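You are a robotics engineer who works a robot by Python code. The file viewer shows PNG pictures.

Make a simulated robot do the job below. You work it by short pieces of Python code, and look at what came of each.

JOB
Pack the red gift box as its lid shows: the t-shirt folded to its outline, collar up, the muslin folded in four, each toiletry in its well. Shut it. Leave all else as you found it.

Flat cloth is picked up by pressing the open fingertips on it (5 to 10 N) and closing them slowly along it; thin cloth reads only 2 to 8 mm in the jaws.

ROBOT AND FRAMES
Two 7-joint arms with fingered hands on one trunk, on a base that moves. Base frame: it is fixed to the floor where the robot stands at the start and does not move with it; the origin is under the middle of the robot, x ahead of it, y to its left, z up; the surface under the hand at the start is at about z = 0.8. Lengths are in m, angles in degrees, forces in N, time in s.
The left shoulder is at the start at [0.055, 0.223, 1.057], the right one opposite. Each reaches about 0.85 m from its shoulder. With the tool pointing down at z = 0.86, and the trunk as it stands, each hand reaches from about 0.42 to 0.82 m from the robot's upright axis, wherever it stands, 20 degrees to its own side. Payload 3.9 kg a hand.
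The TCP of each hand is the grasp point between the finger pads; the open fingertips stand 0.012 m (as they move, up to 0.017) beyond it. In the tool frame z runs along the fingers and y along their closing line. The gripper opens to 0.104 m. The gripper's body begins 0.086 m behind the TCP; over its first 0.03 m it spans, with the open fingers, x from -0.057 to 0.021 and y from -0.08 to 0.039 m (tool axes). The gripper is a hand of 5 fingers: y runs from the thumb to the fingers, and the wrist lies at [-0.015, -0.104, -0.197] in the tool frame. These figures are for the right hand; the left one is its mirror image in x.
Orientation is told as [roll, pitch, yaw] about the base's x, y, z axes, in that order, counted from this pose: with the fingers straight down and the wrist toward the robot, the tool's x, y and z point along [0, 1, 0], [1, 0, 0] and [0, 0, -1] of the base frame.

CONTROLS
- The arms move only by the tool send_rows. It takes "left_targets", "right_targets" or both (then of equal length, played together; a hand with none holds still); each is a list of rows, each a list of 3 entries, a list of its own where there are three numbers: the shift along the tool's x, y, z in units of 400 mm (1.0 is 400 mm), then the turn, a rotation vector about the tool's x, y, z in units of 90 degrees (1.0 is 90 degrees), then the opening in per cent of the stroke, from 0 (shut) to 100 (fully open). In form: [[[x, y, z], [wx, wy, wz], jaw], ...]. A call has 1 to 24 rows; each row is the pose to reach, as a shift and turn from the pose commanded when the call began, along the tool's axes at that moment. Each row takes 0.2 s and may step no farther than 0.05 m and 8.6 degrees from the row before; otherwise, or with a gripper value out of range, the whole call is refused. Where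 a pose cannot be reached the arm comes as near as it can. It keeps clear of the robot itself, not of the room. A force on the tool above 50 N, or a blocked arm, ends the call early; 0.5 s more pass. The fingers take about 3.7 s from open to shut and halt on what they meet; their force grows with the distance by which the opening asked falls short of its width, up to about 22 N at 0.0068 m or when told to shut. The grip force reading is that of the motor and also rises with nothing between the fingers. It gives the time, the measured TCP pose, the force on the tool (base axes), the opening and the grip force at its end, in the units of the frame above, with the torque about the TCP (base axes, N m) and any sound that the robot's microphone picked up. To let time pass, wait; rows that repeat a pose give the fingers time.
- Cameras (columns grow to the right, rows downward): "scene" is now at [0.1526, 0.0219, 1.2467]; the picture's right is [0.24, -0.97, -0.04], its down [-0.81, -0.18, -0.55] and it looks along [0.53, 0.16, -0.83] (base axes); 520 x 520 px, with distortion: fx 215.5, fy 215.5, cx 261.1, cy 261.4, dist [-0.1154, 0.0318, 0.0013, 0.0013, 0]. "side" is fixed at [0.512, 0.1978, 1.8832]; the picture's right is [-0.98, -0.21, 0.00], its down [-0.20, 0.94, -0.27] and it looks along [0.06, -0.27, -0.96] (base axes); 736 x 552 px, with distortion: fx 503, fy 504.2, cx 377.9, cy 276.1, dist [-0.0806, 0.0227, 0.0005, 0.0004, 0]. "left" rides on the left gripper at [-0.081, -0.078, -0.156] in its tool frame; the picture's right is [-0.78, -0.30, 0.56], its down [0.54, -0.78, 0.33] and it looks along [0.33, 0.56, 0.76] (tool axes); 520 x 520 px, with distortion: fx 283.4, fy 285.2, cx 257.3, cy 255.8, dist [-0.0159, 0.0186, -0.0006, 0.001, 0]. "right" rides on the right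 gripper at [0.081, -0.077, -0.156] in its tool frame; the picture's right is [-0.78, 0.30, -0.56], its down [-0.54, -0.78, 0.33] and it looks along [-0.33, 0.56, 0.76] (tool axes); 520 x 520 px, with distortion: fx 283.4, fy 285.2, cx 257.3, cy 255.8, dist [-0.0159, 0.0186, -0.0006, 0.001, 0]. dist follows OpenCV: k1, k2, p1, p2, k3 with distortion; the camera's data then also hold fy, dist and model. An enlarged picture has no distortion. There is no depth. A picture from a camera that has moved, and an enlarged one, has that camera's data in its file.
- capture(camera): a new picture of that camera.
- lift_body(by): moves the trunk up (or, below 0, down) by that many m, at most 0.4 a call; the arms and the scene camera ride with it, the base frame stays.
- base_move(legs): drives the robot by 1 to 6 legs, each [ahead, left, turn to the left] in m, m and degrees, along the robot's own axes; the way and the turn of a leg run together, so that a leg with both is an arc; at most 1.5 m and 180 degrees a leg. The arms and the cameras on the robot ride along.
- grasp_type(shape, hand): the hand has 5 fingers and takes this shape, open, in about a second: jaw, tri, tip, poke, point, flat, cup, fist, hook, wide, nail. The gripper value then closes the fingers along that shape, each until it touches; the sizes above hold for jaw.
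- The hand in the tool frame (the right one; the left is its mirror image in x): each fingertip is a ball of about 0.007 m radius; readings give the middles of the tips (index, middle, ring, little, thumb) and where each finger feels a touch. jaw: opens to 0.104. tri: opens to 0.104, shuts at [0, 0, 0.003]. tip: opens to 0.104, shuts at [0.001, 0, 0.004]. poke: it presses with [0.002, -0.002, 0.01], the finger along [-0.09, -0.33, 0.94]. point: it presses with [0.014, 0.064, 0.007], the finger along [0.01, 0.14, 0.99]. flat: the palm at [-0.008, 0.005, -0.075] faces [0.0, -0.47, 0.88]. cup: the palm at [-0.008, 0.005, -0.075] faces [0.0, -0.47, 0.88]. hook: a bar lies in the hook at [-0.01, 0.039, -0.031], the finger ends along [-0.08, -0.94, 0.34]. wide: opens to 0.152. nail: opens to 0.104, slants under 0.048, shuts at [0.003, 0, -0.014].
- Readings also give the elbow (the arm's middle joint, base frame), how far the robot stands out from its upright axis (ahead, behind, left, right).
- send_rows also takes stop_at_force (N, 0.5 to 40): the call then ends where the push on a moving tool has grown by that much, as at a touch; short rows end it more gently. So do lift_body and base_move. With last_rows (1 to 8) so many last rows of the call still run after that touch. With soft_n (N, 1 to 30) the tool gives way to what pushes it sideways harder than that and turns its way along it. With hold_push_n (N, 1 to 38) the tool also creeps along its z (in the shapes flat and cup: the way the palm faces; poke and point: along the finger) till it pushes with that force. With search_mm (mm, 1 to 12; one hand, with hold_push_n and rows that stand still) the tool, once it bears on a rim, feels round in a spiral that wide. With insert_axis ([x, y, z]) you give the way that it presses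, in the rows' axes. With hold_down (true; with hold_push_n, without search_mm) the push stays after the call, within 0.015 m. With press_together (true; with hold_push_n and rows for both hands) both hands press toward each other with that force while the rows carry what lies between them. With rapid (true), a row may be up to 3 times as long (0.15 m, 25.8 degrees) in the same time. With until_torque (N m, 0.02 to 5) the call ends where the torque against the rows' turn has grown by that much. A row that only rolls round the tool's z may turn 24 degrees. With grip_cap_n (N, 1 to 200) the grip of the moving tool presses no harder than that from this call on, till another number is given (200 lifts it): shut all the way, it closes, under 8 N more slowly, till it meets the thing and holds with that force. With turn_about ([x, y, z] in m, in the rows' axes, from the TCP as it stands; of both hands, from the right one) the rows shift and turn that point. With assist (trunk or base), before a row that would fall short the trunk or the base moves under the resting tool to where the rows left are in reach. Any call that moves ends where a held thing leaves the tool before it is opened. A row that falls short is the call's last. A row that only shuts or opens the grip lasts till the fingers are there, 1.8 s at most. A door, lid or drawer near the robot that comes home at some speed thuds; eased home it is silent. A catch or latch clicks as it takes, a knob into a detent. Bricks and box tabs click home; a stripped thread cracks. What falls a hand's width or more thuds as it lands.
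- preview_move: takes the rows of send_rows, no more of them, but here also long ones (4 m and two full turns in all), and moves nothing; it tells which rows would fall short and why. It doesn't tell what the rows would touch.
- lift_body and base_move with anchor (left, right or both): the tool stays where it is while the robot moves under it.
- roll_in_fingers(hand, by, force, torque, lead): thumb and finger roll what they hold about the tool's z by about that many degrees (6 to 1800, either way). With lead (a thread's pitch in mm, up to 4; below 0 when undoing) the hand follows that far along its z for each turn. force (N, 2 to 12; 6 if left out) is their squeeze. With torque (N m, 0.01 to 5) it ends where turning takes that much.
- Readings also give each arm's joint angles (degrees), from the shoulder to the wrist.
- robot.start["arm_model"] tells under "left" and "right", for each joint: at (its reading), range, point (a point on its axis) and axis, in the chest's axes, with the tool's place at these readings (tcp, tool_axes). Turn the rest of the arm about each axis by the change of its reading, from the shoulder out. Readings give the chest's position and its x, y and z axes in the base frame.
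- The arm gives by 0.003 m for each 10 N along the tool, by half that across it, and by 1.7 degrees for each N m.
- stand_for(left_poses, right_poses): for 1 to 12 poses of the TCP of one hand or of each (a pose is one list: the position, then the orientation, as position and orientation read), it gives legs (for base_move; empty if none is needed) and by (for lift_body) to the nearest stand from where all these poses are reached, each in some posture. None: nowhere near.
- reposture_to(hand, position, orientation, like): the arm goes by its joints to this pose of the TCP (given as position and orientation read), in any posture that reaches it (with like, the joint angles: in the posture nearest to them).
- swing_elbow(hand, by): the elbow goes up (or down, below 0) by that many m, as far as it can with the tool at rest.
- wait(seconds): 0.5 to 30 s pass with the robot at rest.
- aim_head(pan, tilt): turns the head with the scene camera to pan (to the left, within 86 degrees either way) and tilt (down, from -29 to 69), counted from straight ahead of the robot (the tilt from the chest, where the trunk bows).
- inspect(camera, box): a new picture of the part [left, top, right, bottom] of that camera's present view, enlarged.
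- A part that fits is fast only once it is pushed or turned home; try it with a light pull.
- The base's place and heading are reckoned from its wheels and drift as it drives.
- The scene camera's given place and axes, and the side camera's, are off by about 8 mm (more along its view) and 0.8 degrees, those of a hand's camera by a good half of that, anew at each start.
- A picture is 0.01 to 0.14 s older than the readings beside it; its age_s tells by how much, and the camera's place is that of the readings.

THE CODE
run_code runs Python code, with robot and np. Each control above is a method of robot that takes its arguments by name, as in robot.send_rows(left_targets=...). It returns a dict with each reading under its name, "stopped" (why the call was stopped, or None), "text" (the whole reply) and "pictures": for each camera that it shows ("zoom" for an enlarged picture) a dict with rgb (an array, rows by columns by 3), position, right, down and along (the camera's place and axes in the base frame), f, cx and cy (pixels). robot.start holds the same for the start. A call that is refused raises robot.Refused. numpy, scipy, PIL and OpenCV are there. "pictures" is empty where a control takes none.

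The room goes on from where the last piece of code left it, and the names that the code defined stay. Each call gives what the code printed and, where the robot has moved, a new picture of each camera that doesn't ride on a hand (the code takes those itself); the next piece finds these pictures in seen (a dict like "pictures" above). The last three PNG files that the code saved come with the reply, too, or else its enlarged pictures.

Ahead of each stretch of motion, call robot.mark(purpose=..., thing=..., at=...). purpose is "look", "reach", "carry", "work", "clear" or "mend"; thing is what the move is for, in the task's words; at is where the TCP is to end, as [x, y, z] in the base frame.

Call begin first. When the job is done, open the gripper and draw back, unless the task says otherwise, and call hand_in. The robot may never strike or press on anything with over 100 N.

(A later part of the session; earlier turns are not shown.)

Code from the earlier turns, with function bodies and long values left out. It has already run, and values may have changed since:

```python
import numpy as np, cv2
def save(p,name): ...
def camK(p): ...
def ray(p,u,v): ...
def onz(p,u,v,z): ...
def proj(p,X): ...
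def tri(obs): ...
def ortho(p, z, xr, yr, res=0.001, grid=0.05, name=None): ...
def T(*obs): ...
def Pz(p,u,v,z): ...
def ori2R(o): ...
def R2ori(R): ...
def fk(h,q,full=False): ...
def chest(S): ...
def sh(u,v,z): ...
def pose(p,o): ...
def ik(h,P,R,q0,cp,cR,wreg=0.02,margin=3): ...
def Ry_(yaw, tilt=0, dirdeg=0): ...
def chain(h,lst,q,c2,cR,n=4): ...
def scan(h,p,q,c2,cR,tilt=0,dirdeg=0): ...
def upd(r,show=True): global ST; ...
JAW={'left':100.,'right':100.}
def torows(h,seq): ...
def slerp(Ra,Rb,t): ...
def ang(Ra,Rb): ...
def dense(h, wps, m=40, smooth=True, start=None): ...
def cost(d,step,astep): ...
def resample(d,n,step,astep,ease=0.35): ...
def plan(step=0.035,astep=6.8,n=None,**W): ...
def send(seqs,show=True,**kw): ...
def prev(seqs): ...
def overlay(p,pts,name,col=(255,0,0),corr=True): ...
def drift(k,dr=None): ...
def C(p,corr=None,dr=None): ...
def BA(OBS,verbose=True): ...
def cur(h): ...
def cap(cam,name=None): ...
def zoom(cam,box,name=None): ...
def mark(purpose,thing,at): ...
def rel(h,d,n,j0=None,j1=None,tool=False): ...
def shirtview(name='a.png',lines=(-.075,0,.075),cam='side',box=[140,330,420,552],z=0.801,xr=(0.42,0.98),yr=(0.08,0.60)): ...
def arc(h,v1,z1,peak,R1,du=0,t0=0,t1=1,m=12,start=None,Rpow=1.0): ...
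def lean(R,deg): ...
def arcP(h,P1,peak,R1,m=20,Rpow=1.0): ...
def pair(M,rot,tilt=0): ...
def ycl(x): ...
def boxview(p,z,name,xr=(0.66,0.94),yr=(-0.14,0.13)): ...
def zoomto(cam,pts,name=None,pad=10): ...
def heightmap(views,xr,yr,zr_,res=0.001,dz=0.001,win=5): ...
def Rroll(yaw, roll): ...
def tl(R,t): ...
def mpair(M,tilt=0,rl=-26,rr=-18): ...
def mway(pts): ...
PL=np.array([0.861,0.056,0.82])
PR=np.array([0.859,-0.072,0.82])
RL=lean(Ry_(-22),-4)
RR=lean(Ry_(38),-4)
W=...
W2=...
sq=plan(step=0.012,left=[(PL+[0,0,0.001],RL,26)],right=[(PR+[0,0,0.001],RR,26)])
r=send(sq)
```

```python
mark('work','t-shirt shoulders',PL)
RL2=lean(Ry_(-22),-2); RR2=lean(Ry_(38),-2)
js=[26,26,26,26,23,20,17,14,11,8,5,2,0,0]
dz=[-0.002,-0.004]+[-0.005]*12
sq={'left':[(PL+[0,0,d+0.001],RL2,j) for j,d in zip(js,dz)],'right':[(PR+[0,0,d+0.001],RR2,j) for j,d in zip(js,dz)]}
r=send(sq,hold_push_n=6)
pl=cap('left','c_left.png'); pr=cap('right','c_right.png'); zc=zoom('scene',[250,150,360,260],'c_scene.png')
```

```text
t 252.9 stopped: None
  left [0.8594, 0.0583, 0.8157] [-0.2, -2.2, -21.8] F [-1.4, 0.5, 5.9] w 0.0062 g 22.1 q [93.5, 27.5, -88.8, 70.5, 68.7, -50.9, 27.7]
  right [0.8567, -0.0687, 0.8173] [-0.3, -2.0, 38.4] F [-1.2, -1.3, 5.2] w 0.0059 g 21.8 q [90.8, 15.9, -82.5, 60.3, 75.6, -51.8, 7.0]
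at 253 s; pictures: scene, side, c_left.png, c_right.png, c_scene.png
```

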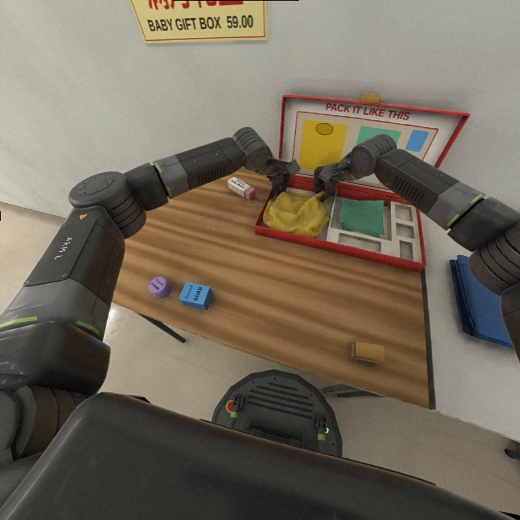

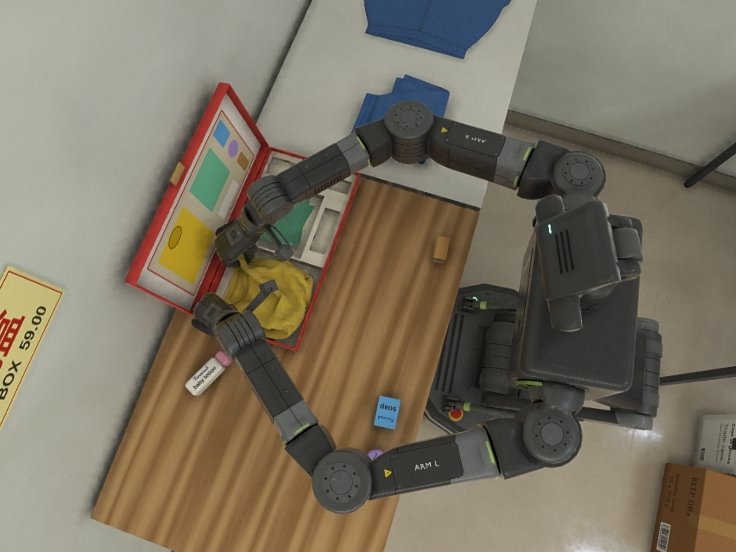

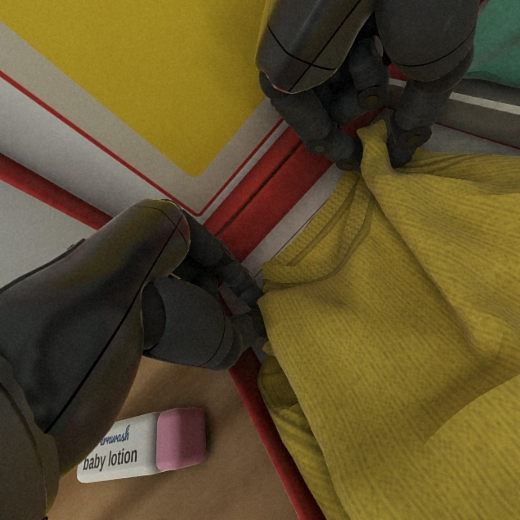

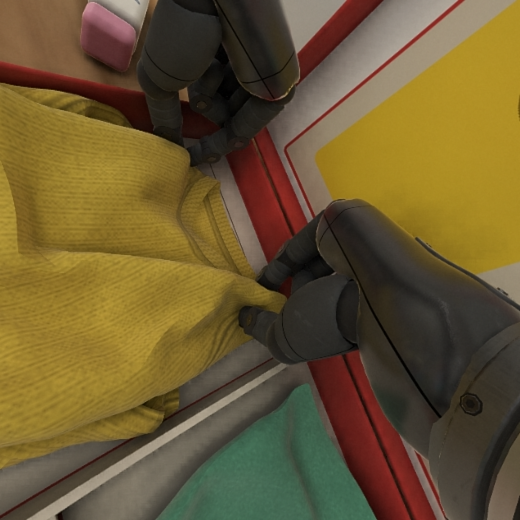

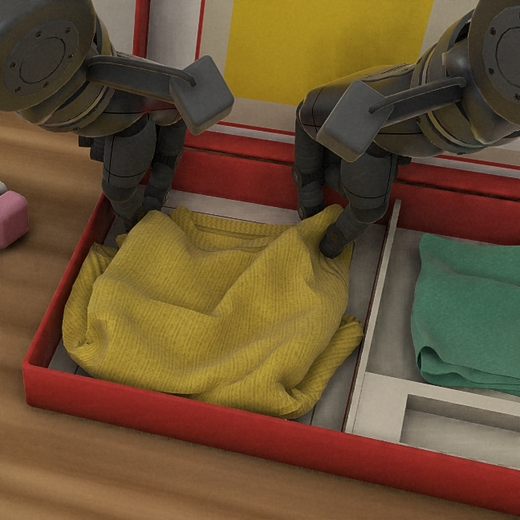

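```python
mark('work','t-shirt top half',(0.56,0.085,0.83))
def pair(x,z,yl,yr,sep=0.13,lnl=0,lnr=0,j=0,dv=0):
    # pair of pinch poses on the bay's centre line at box coordinate u=x
    E1=np.array([0.9952,-0.0976,0]);E2=np.array([0.0976,0.9952,0]); M=E1*x+E2*(0.072+dv)+[0,0,z]
    return (M+E2*sep/2,lean(Ry_(yl),lnl),j),(M-E2*sep/2,lean(Ry_(yr),lnr),j)
def pw(lst):
    P=[pair(*a) if not isinstance(a,dict) else pair(**a) for a in lst]; return dict(left=[p[0] for p in P],right=[p[1] for p in P])
W=pw([(0.853,0.84,-22,38,0.128,-3,-3,0,0.003),(0.835,0.872,-23,38,0.128,-6,-6),(0.80,0.895,-26,38,0.13,-8,-8),(0.76,0.905,-30,38,0.13,-8,-8)])
sq=plan(step=0.016,**W); print(len(sq['left']))
r=send(sq)
pl=cap('left','c_left.png'); pr=cap('right','c_right.png'); zs=zoom('side',[195,225,345,365],'c_side.png')
```

```text
10
t 255.6 stopped: None
  left [0.7683, 0.0659, 0.9018] [-0.1, -7.6, -30.3] F [0.8, 0.2, -0.2] w 0.0059 g 22.6 q [98.8, 43.7, -84.6, 100.1, 68.7, -55.6, 32.1]
  right [0.7551, -0.0642, 0.9011] [0.2, -7.9, 37.7] F [0.0, 0.0, -0.5] w 0.0051 g 21.9 q [95.5, 30.5, -80.4, 97.2, 64.6, -58.9, 33.7]
at 256 s; pictures: scene, side, c_left.png, c_right.png, c_side.png
```

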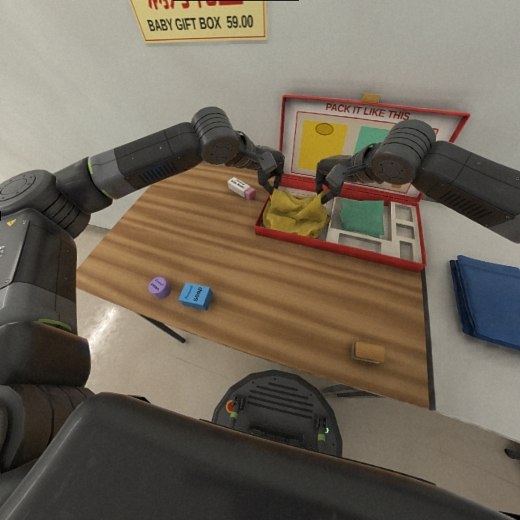

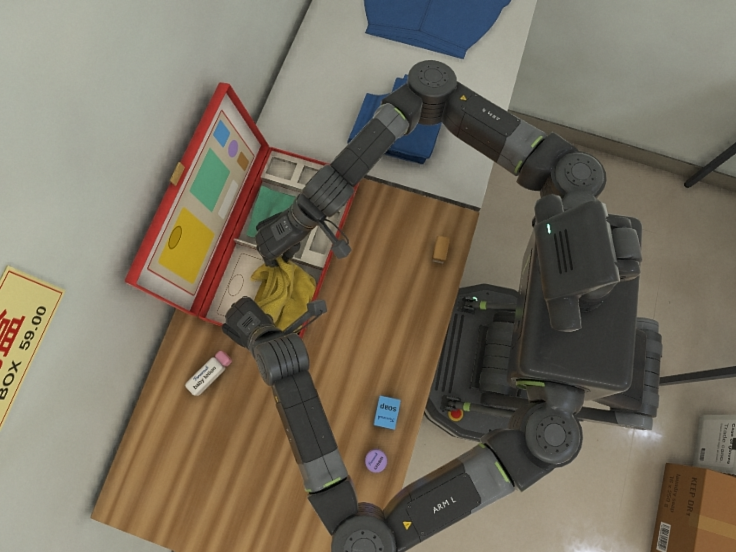

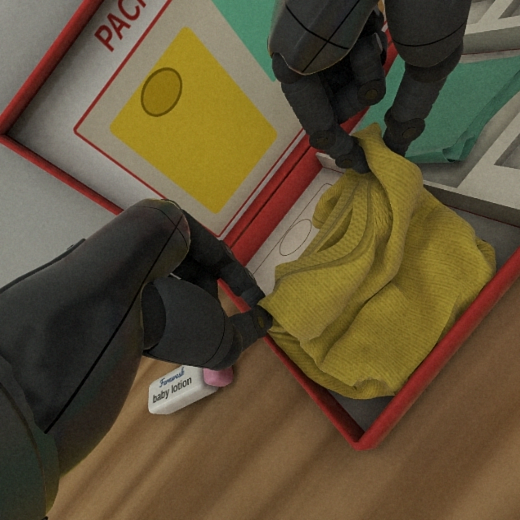

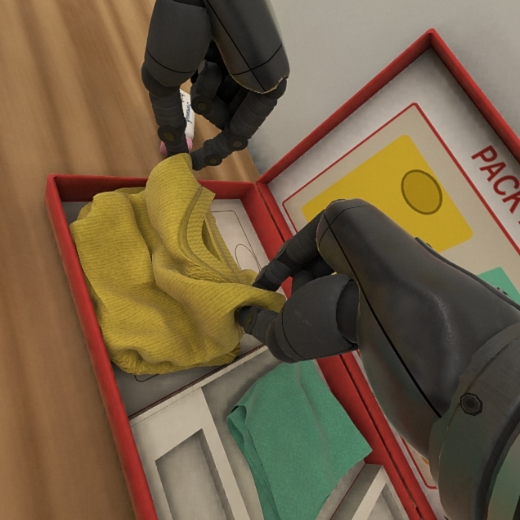

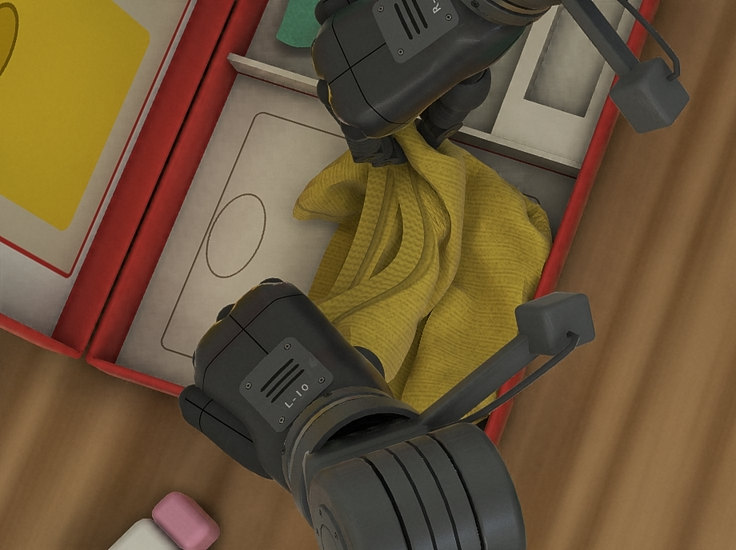

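```python
W=pw([(0.70,0.908,-36,40,0.13,-8,-8),(0.64,0.895,-44,44,0.13,-6,-6),(0.58,0.865,-52,48,0.13,-3,-3),(0.555,0.85,-55,50,0.13,-2,-2)])
sq=plan(step=0.02,**W); print(len(sq['left']))
rr=robot.preview_move(left_targets=torows('left',sq['left']),right_targets=torows('right',sq['right'])); print(rr['text'][:300])
if 'every row is in reach' in rr['text']:
    r=send(sq)
    pl=cap('left','c_left.png'); zc=zoom('scene',[245,165,385,325],'c_scene.png'); zs=zoom('side',[215,225,385,375],'c_side.png')
```

```text
11
every row is in reach
left fingertips at the last pose, as now bent (base frame): [[0.566, 0.078, 0.847], [0.567, 0.093, 0.907], [0.58, 0.104, 0.914], [0.589, 0.113, 0.919], [0.559, 0.09, 0.848]]
right fingertips at the last pose, as now bent (base frame): [[0.556, -0.038, 0.846], [0.555, -0.053, 0.
t 258.4 stopped: None
  left [0.5633, 0.0849, 0.8495] [0.0, -1.8, -54.9] F [0.8, 0.6, -0.1] w 0.0059 g 22.2 q [95.2, 64.6, -88.2, 134.1, 76.1, -52.6, 18.4]
  right [0.5514, -0.0437, 0.8492] [-0.1, -1.9, 50.1] F [0.0, -0.3, -0.2] w 0.0051 g 22.0 q [91.8, 34.0, -85.3, 131.7, 56.0, -68.7, 51.8]
at 259 s; pictures: scene, side, c_left.png, c_scene.png, c_side.png
```

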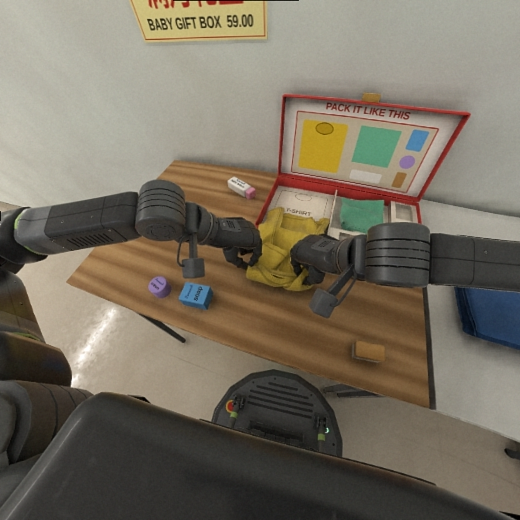

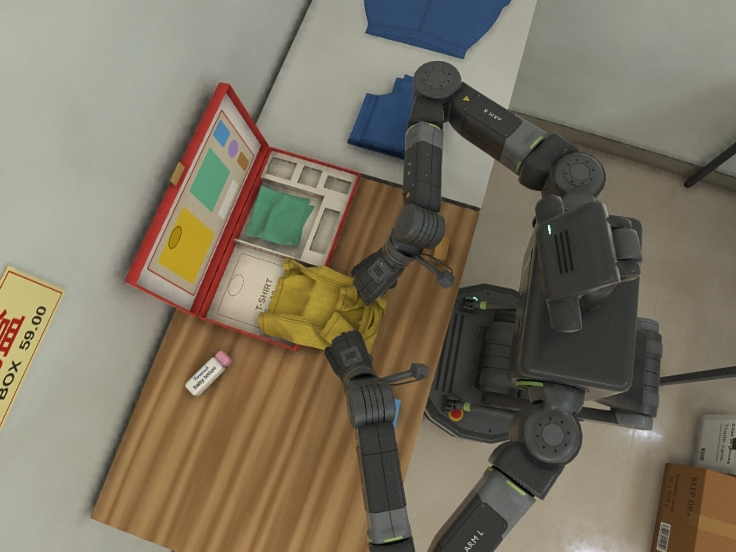

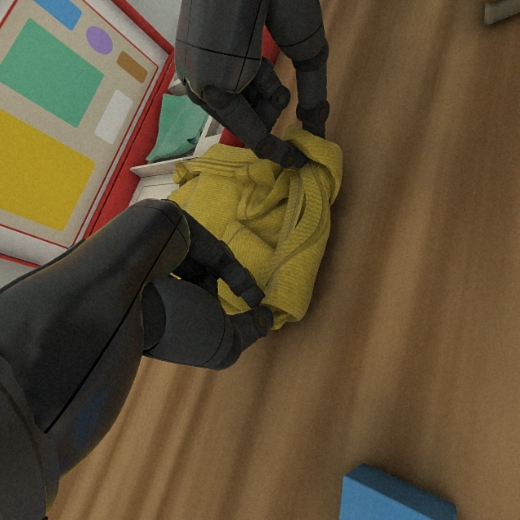

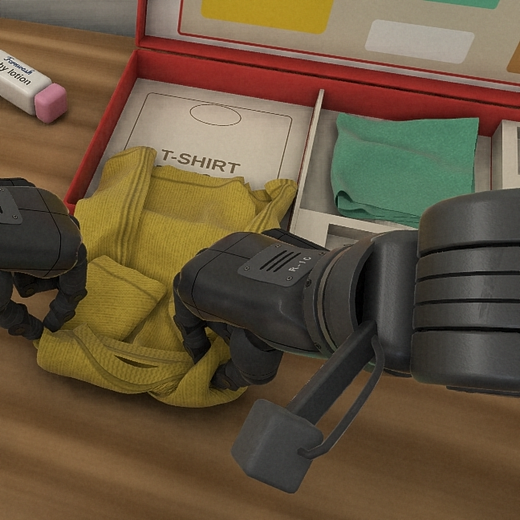

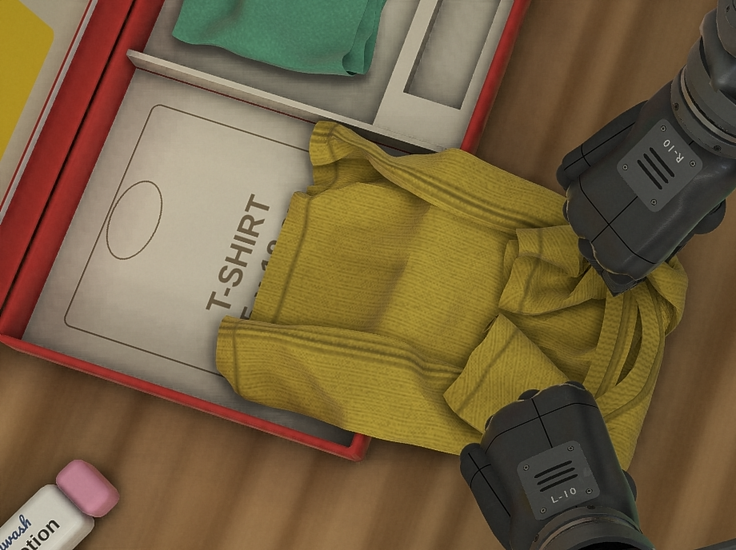

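```python
mark('clear','t-shirt shoulders',(0.62,0.12,0.93))
Pl,Rl=cur('left'); Pr,Rr_=cur('right')
ds=[([0.003,0,-0.006],0),([0.005,0,-0.011],0),([0.006,0,-0.012],8),([0.006,0,-0.012],15),([0.006,0,-0.011],22),([0.006,0,-0.006],27),([0.007,0,0.005],30),([0.009,0,0.022],30),([0.014,0,0.042],30)]
sq={'left':[(Pl+d,Rl,j) for d,j in ds],'right':[(Pr+d,Rr_,j) for d,j in ds]}
r=send(sq)
pl=cap('left','c_left.png'); zc=zoom('scene',[245,165,385,325],'c_scene.png'); zs=zoom('side',[235,235,395,375],'c_side.png')
```

```text
t 262.0 stopped: None
  left [0.5765, 0.0854, 0.8917] [0.0, -1.8, -54.9] F [0.1, 0.0, -0.2] w 0.032 g 0.1 q [99.5, 63.2, -84.0, 131.1, 84.5, -57.0, 15.6]
  right [0.565, -0.045, 0.8909] [0.0, -1.9, 50.1] F [0.1, -0.1, -0.1] w 0.0296 g 0.0 q [96.9, 34.1, -81.7, 129.0, 64.7, -69.4, 48.5]
at 262 s; pictures: scene, side, c_left.png, c_scene.png, c_side.png
```

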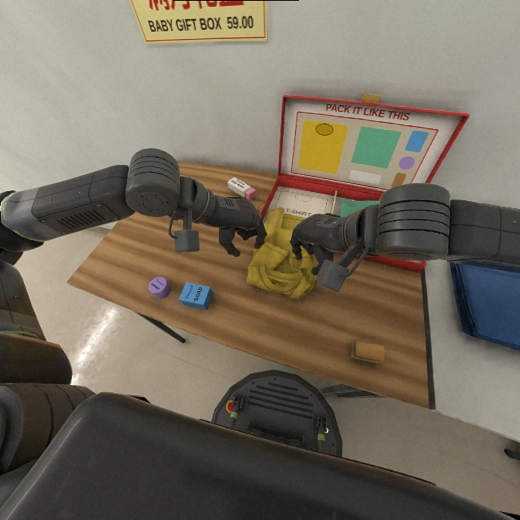

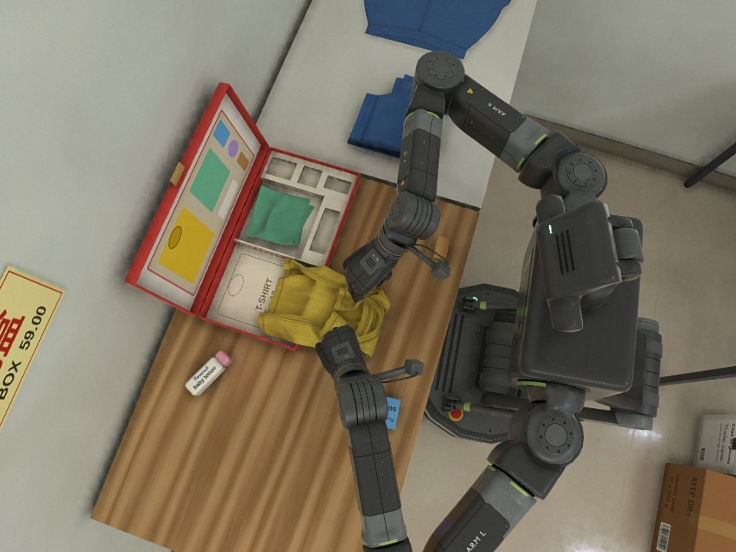

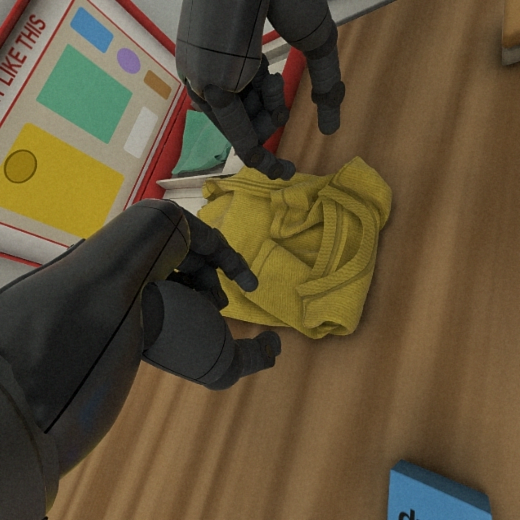

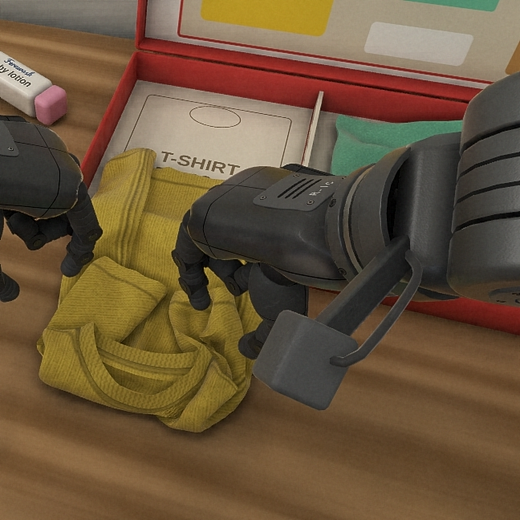

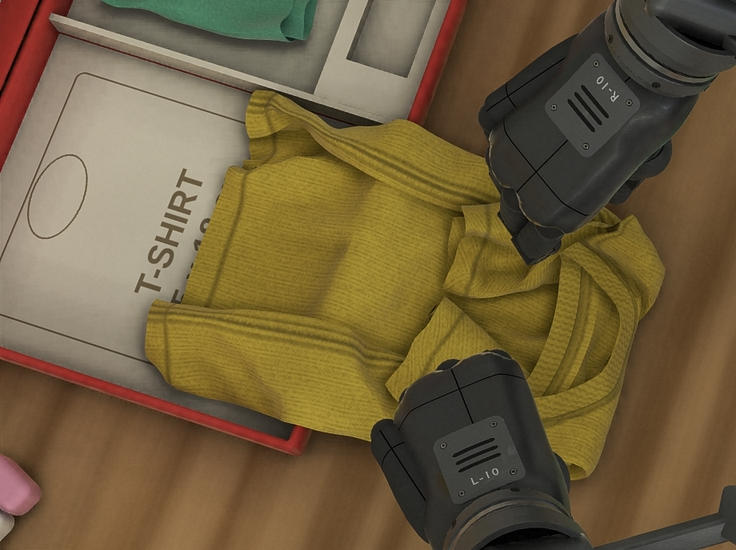

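```python
zs=zoom('side',[250,245,350,360],'c_side.png')
ortho(C(zs),0.82,(0.62,0.84),(-0.12,0.12),res=0.0003,grid=0.01,name='o1.png')
zc=zoom('scene',[255,195,325,265],'c_scene.png')
```

```text
at 262 s; pictures: c_side.png, o1.png, c_scene.png
```

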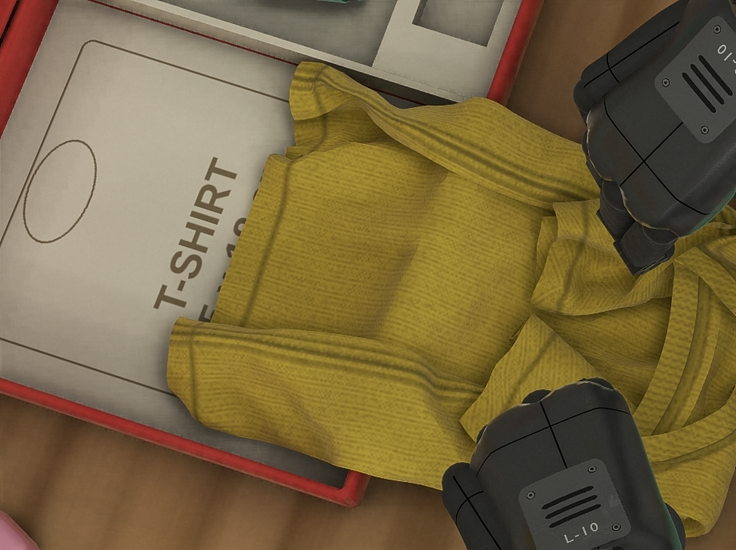

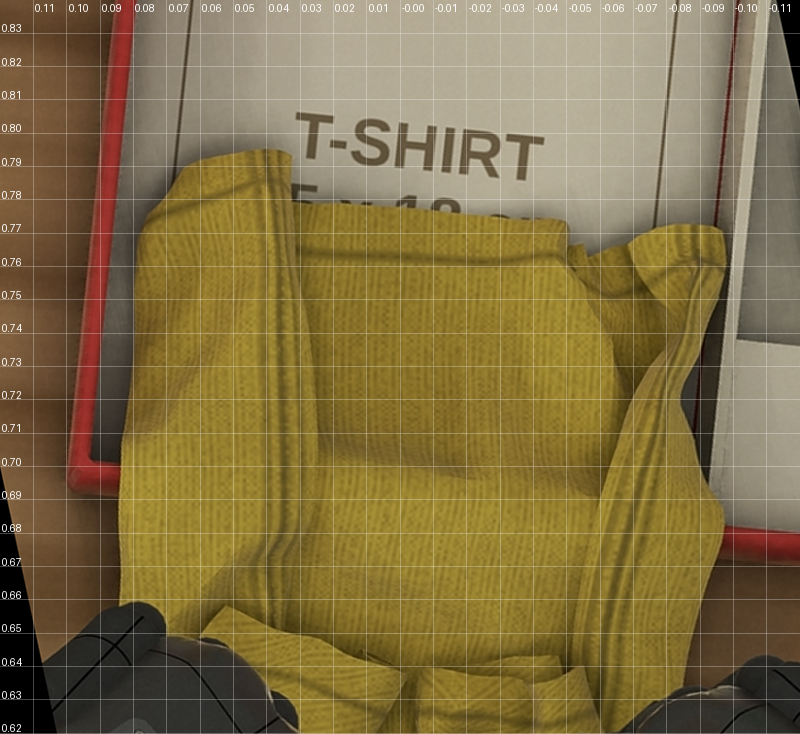

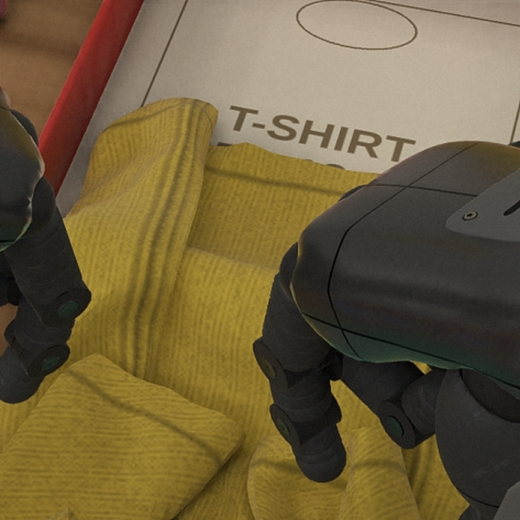

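```python
print(T((zs,174,318),(zc,215,104)))
PL=np.array([0.785,0.043,0.82]); PR=np.array([0.765,-0.084,0.82])
RL=lean(Ry_(-50),-2); RR=lean(Ry_(2),-2)
mark('reach','t-shirt hem corners',PL)
W=dict(left=[(np.array([0.68,0.065,0.91]),Ry_(-52),27),(PL+[-0.003,0,0.065],RL,25)],right=[(np.array([0.66,-0.075,0.91]),Ry_(28),27),(PR+[-0.003,0,0.065],RR,25)])
sq=plan(step=0.028,**W); print(len(sq['left']))
rr=robot.preview_move(left_targets=torows('left',sq['left']),right_targets=torows('right',sq['right'])); print(rr['text'][:100])
if 'every row is in reach' in rr['text']:
    r=send(sq)
    pl=cap('left','c_left.png'); pr=cap('right','c_right.png'); zc=zoom('scene',[245,165,385,325],'c_scene.png')
```

```text
(array([0.7976, 0.0331, 0.8129]), [0.0002, 0.0002])
8
every row is in reach
left fingertips at the last pose, as now bent (base frame): [[0.796, 0.028, 0.
t 264.2 stopped: None
  left [0.7808, 0.0453, 0.886] [0.3, -2.0, -50.1] F [0.3, 0.4, -0.1] w 0.0269 g 0.2 q [98.7, 36.6, -84.9, 85.0, 90.2, -55.7, -2.2]
  right [0.7604, -0.0813, 0.886] [0.0, -2.3, 1.9] F [-0.3, -0.1, -0.3] w 0.0261 g 0.0 q [98.8, 22.8, -85.4, 95.6, 52.8, -81.6, 72.2]
at 264 s; pictures: scene, side, c_left.png, c_right.png, c_scene.png
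```

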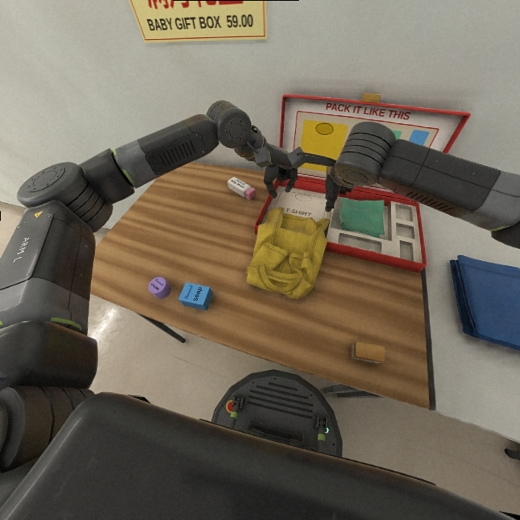

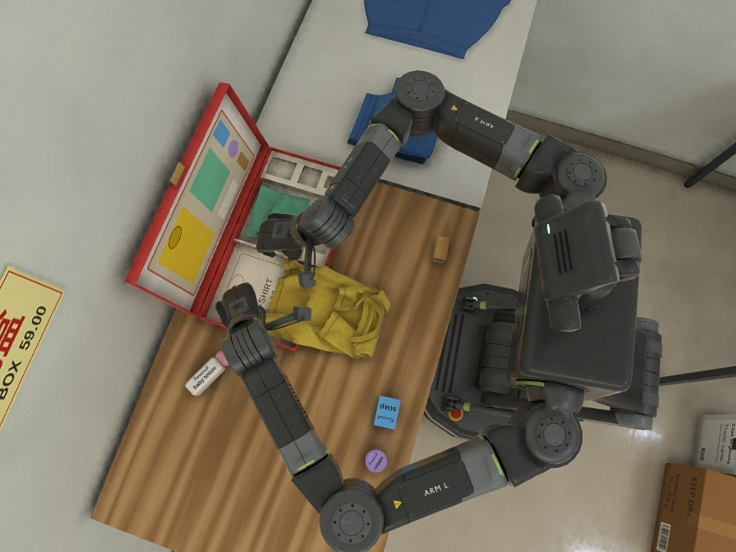

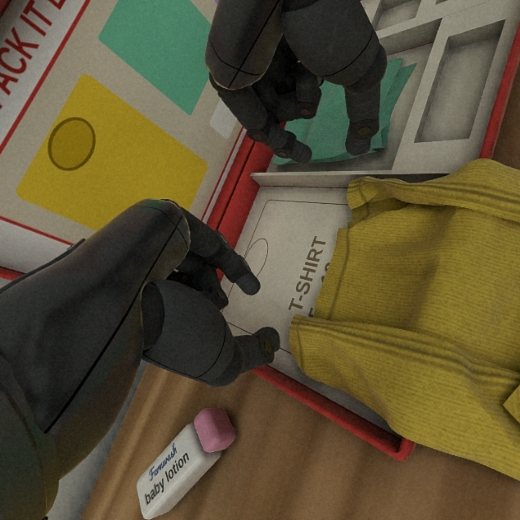

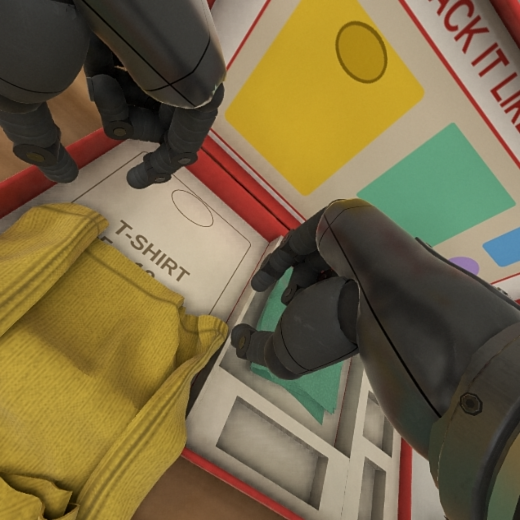

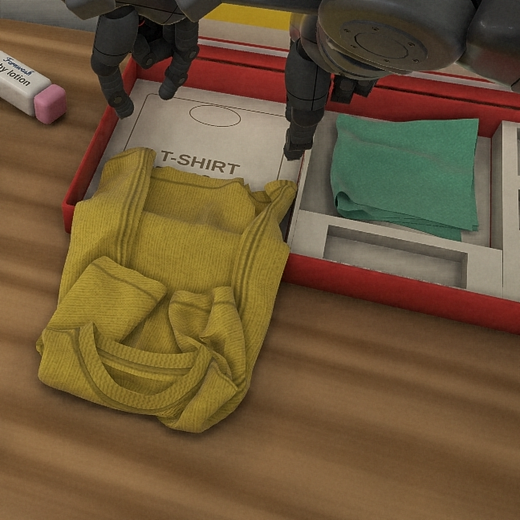

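```python
zr=zoom('right',[140,280,260,400],'c_right.png'); zl=zoom('left',[320,155,420,255],'c_left.png'); zc=zoom('scene',[300,200,345,245],'c_scene.png')
```

```text
at 264 s; pictures: c_right.png, c_left.png, c_scene.png
```

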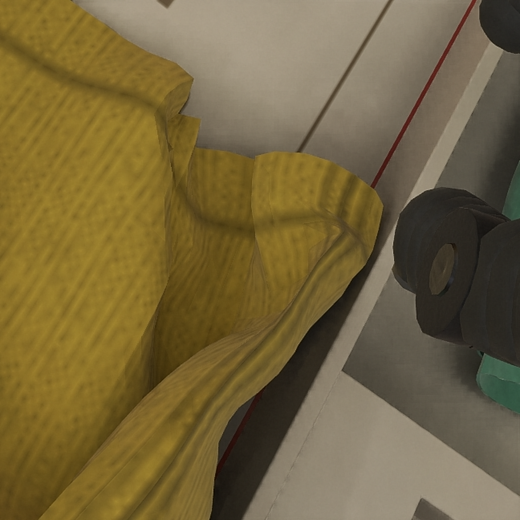

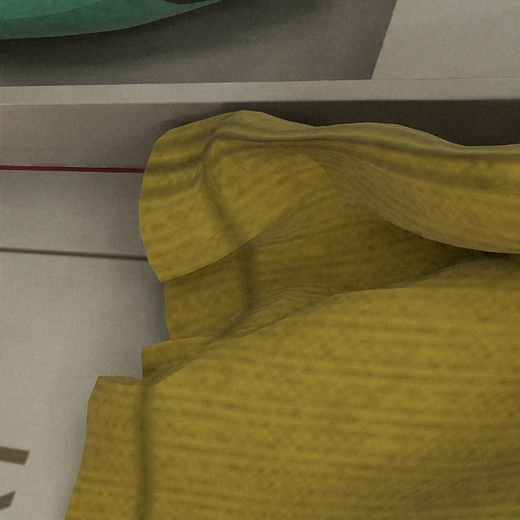

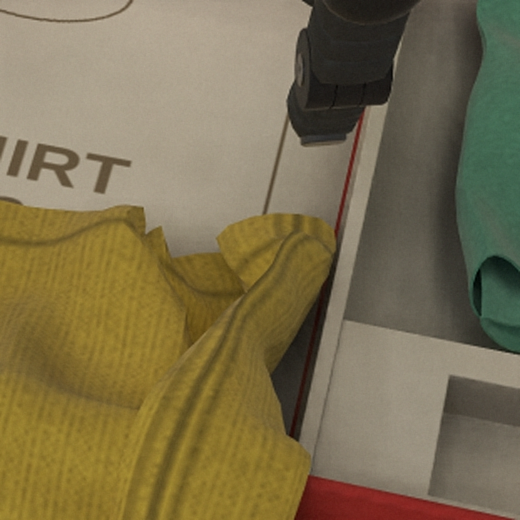

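```python
PL=np.array([0.787,0.042,0.82]); PR=np.array([0.764,-0.084,0.82])
sq=plan(step=0.014,left=[(PL+[0,0,0.0],RL,24)],right=[(PR+[0,0,0.0],RR,24)])
r=send(sq)
if not r['stopped']:
    mark('work','t-shirt hem corners',PL)
    js=[24,24,24,22,19,16,13,10,7,4,1,0,0]
    dz=[-0.002,-0.004]+[-0.004]*11
    sq={'left':[(PL+[0,0,d],RL,j) for j,d in zip(js,dz)],'right':[(PR+[0,0,d],RR,j) for j,d in zip(js,dz)]}
    r=send(sq,hold_push_n=6)
pl=cap('left','c_left.png'); pr=cap('right','c_right.png'); zc=zoom('scene',[245,165,365,285],'c_scene.png')
```

```text
t 265.7 stopped: None
  left [0.785, 0.0452, 0.8207] [0.0, -2.4, -50.1] F [0.7, -0.1, 0.6] w 0.0261 g 0.1 q [91.7, 36.1, -86.0, 83.5, 86.5, -49.5, -3.9]
  right [0.7617, -0.0808, 0.8199] [0.0, -2.2, 1.9] F [-0.1, -0.1, 0.6] w 0.0257 g 0.1 q [92.9, 22.6, -89.4, 94.7, 46.3, -76.6, 75.3]
t 270.7 stopped: None
  left [0.7848, 0.0445, 0.8173] [0.1, -2.0, -49.6] F [-0.7, 0.8, 5.7] w 0.0059 g 21.5 q [91.4, 35.6, -86.1, 83.1, 85.6, -49.7, -3.0]
  right [0.763, -0.0803, 0.815] [0.1, -1.8, 2.3] F [-0.8, 1.3, 5.2] w 0.0016 g 22.2 q [92.2, 22.5, -89.3, 93.7, 46.3, -75.7, 74.4]
at 271 s; pictures: scene, side, c_left.png, c_right.png, c_scene.png
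```

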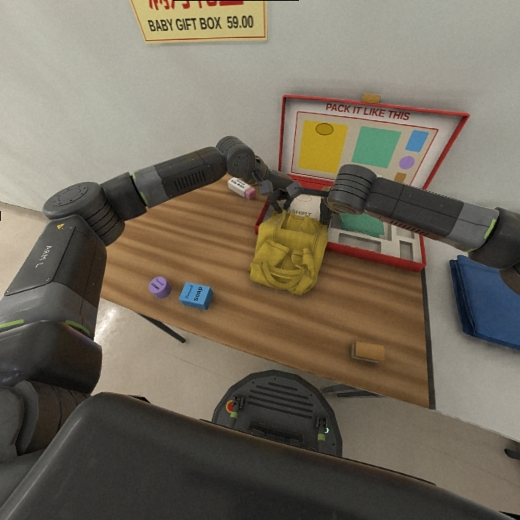

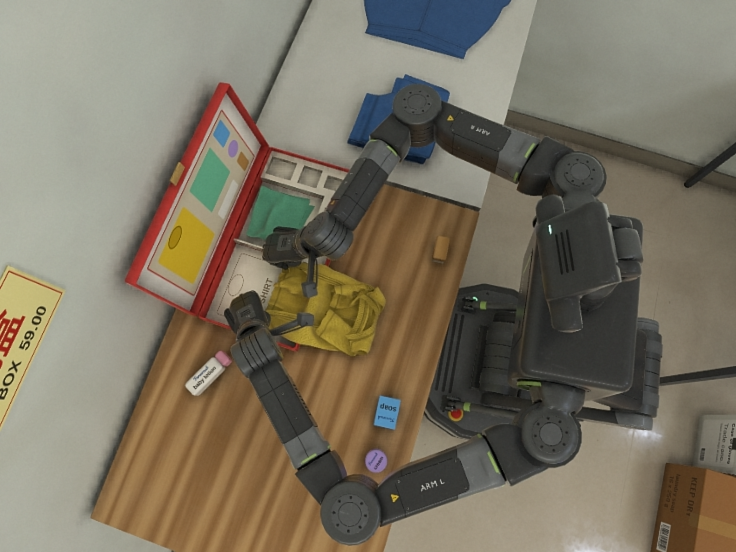

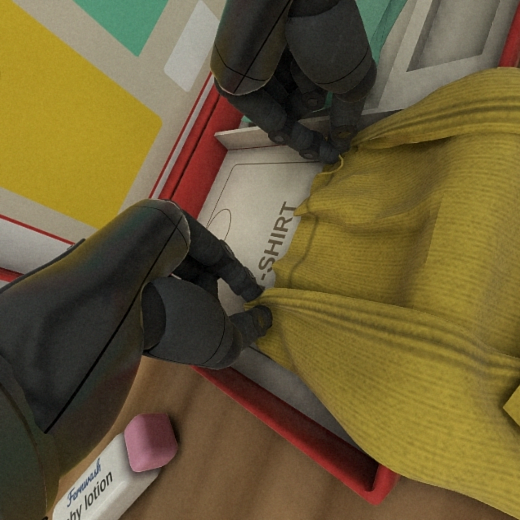

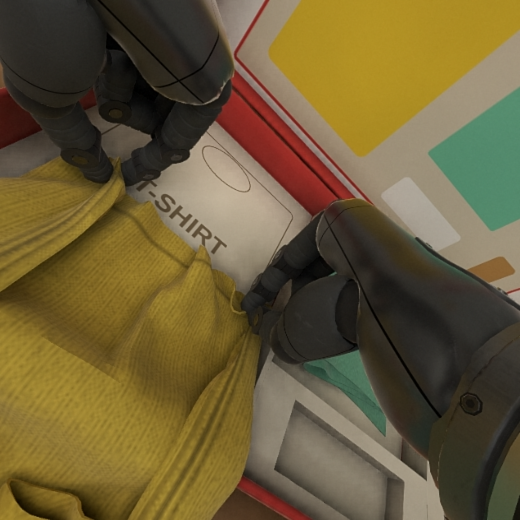

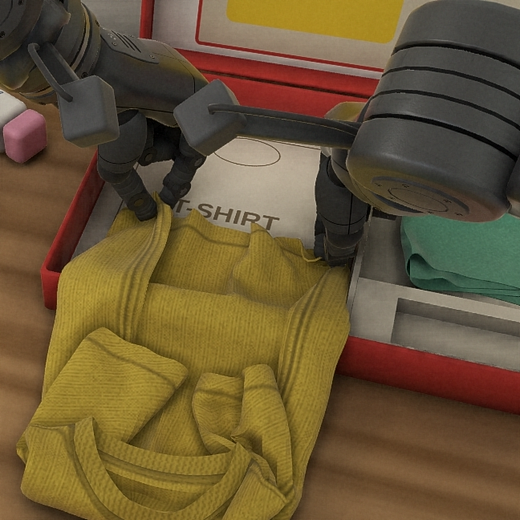

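```python
E1=np.array([0.9952,-0.0976,0]);E2=np.array([0.0976,0.9952,0])
def B(u,v,z): return E1*u+E2*v+np.array([0,0,z])
def uv(P): P=np.array(P); return np.round([P@E1,P@E2,P[2]],4)
mark('work','t-shirt hem',B(0.865,0.11,0.83))
W=dict(left=[(B(0.781,0.118,0.826),lean(Ry_(-51),-3),0),(B(0.79,0.117,0.834),lean(Ry_(-54),-8),0),(B(0.805,0.114,0.838),lean(Ry_(-56),-14),0),(B(0.835,0.112,0.838),lean(Ry_(-56),-18),0)],
       right=[(B(0.772,-0.004,0.830),lean(Ry_(6),-3),0),(B(0.783,0.008,0.845),lean(Ry_(20),-8),0),(B(0.803,0.024,0.847),lean(Ry_(34),-14),0),(B(0.835,0.030,0.842),lean(Ry_(42),-18),0)])
sq=plan(step=0.012,astep=5,**W); print(len(sq['left']))
rr=robot.preview_move(left_targets=torows('left',sq['left']),right_targets=torows('right',sq['right'])); print(rr['text'][:300])
if 'every row is in reach' in rr['text']:
    r=send(sq)
    pl=cap('left','c_left.png'); zc=zoom('scene',[245,165,365,285],'c_scene.png'); zs=zoom('side',[215,225,385,375],'c_side.png')
```

```text
11
every row is in reach
left fingertips at the last pose, as now bent (base frame): [[0.843, 0.025, 0.834], [0.836, 0.054, 0.889], [0.847, 0.067, 0.894], [0.856, 0.076, 0.899], [0.836, 0.037, 0.831]]
right fingertips at the last pose, as now bent (base frame): [[0.83, -0.047, 0.837], [0.822, -0.069, 0
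t 272.1 stopped: stopped in row 5 (right hand): the held thing left the tool; the commanded pose is now the measured one
  left [0.8021, 0.0402, 0.8321] [-0.5, -10.3, -54.7] F [0.1, -0.1, -0.1] w 0.0055 g 21.9 q [87.8, 36.7, -80.3, 80.1, 93.7, -45.3, -17.4]
  right [0.7784, -0.0662, 0.8415] [-0.2, -8.0, 20.0] F [-0.2, 0.0, -0.1] w 0.0004 g 21.7 q [93.1, 26.0, -87.8, 94.9, 47.3, -62.4, 58.3]
at 272 s; pictures: scene, side, c_left.png, c_scene.png, c_side.png
```

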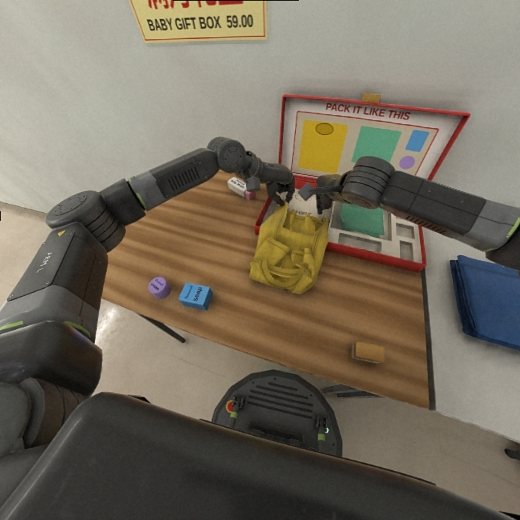

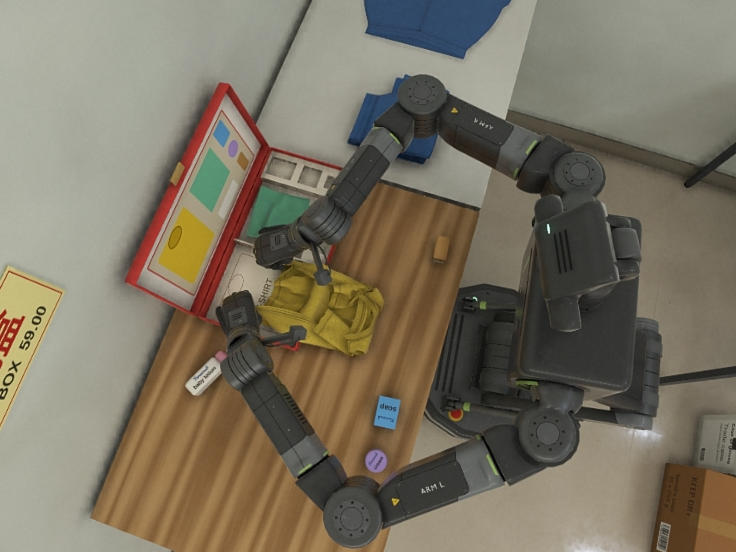

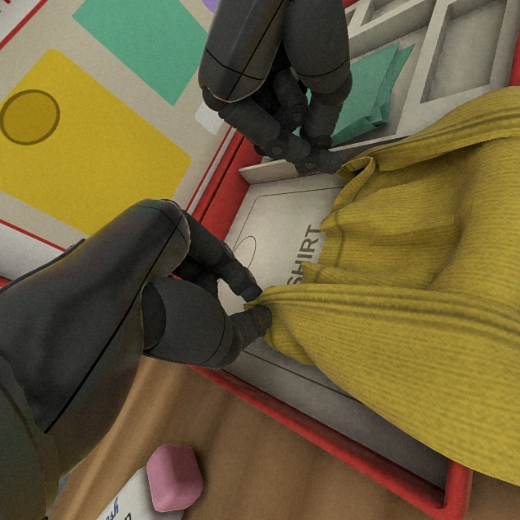

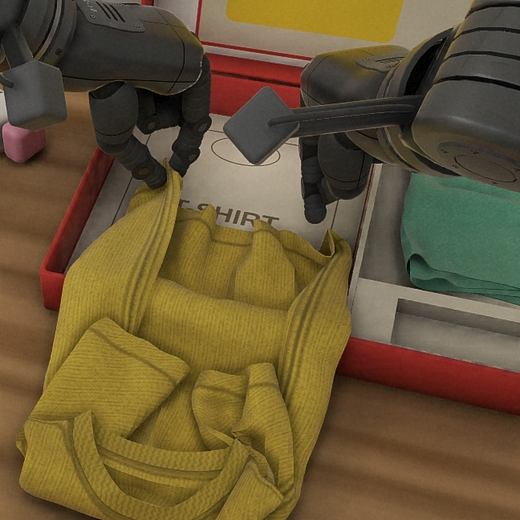

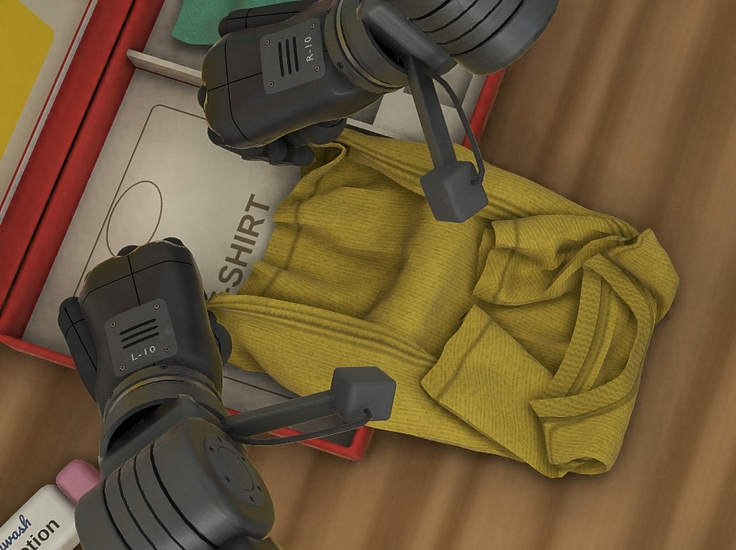

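```python
zl=zoom('left',[300,110,460,270],'c_left.png'); zc=zoom('scene',[300,200,345,245],'c_scene.png'); zs=zoom('side',[275,245,320,290],'c_side.png'); pr=cap('right')
```

```text
at 272 s; pictures: c_left.png, c_scene.png, c_side.png
```

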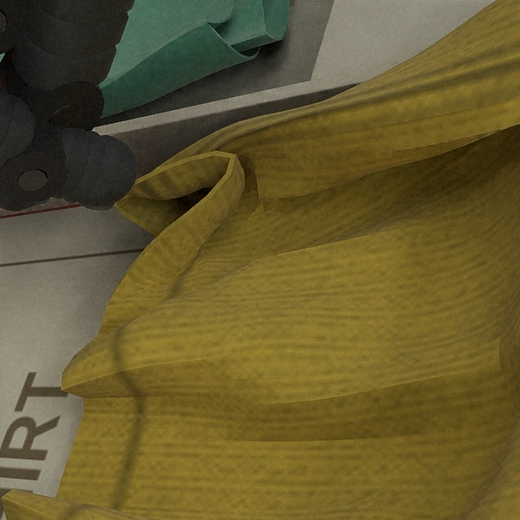

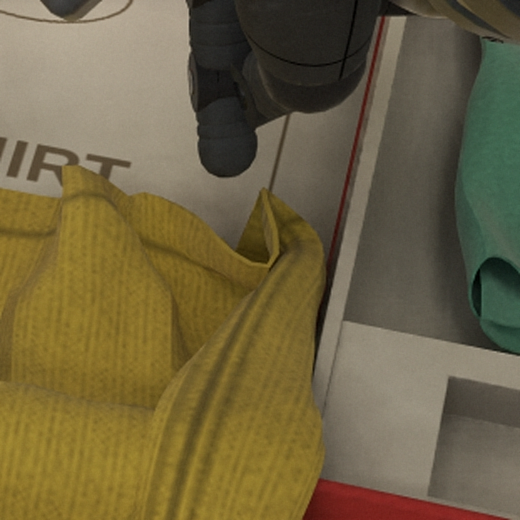

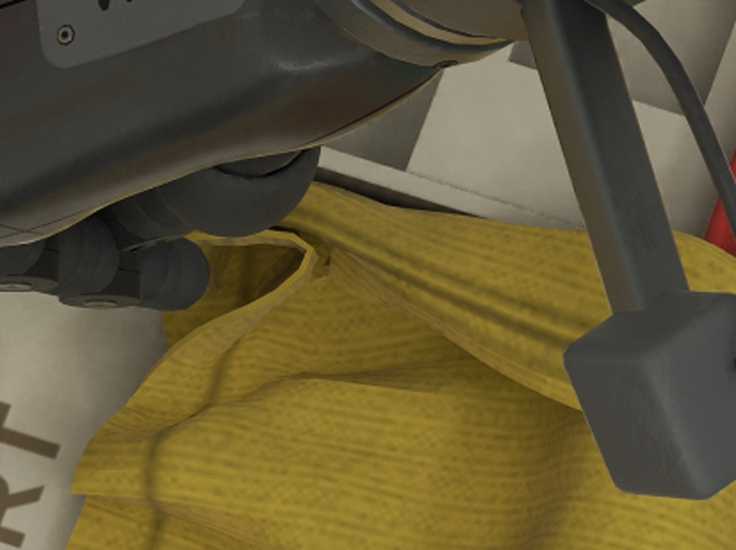

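```python
print('apex',T((zl,236,156),(zc,273,265),(zs,315,250)))
print('seam end',T((zl,115,203),(zc,264,187)))
# seam line: intersect rays from side with the seam plane seen by left camera
def seam_pts(pa,la,pb,lb):
    out=[]
    lb=np.array(lb,float)
    for q in la:
        best=None
        for z in np.arange(0.80,0.87,0.0005):
            X=Pz(pa,*q,z); w=proj(C(pb),X[None])[0]
            d=min(np.linalg.norm(w-(lb[i]+np.clip((w-lb[i])@(lb[i+1]-lb[i])/((lb[i+1]-lb[i])**2).sum(),0,1)*(lb[i+1]-lb[i]))) for i in range(len(lb)-1))
            if best is None or d<best[0]: best=(d,X)
        out.append(best)
    return out
for d,X in seam_pts(zs,[(310,222),(380,255),(460,300),(560,355)],zl,[(170,160),(215,135),(260,125),(330,115),(420,100),(520,90)]): print(round(d,1),X,uv(X))
```

```text
apex (array([ 0.7482, -0.0823,  0.8254]), [0.0009, 0.0006, 0.0014])
seam end (array([ 0.7754, -0.0793,  0.8238]), [0.0003, 0.0003])
0.5 [ 0.75   -0.0847  0.831 ] [ 0.7547 -0.0111  0.831 ]
0.7 [ 0.7356 -0.0807  0.8335] [ 0.7399 -0.0085  0.8335]
0.2 [ 0.7189 -0.0747  0.8365] [ 0.7227 -0.0042  0.8365]
0.3 [ 0.6985 -0.0679  0.839 ] [0.7017 0.0006 0.839 ]
at 272 s; pictures: none, as the robot has not moved
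```

```python
def from_thumb(Pt,R,j): return np.array(Pt)-R@np.array([0,-(0.0058+0.00052*j),0.003])
mark('mend','t-shirt right hem corner',(0.76,-0.06,0.82))
RR=lean(Ry_(70),3)
Pr,Rr_=cur('right')
W=dict(right=[(Pr+[0,-0.002,0.010],Ry_(35),14),(from_thumb((0.752,-0.102,0.848),RR,28),RR,28)])
sq=plan(step=0.012,astep=7.5,**W)
sq['right']+=[(from_thumb(p,RR,j),RR,j) for p,j in [((0.752,-0.101,0.840),28),((0.752,-0.099,0.835),28),((0.753,-0.091,0.829),26),((0.754,-0.083,0.822),22)]]
rr=robot.preview_move(right_targets=torows('right',sq['right'])); print(len(sq['right']),rr['text'][:100])
if 'every row is in reach' in rr['text']:
    r=send(sq)
    zl=zoom('left',[260,90,460,290],'c_left.png'); zc=zoom('scene',[285,185,355,255],'c_scene.png'); zr=zoom('right',[140,220,340,420],'c_right.png')
```

```text
11 every row is in reach
right fingertips at the last pose, as now bent (base frame): [[0.749, -0.074, 
Traceback (most recent call last):
  File "code137", line 11, in <module>
    r=send(sq)
  File "code17", line 43, in send
    r=robot.send_rows(**{h+'_targets':torows(h,s[i:i+per]) for h,s in seqs.items()},**kw)
Refused: row 4 steps farther than a row can; nothing moved
at 272 s; pictures: scene, side
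```

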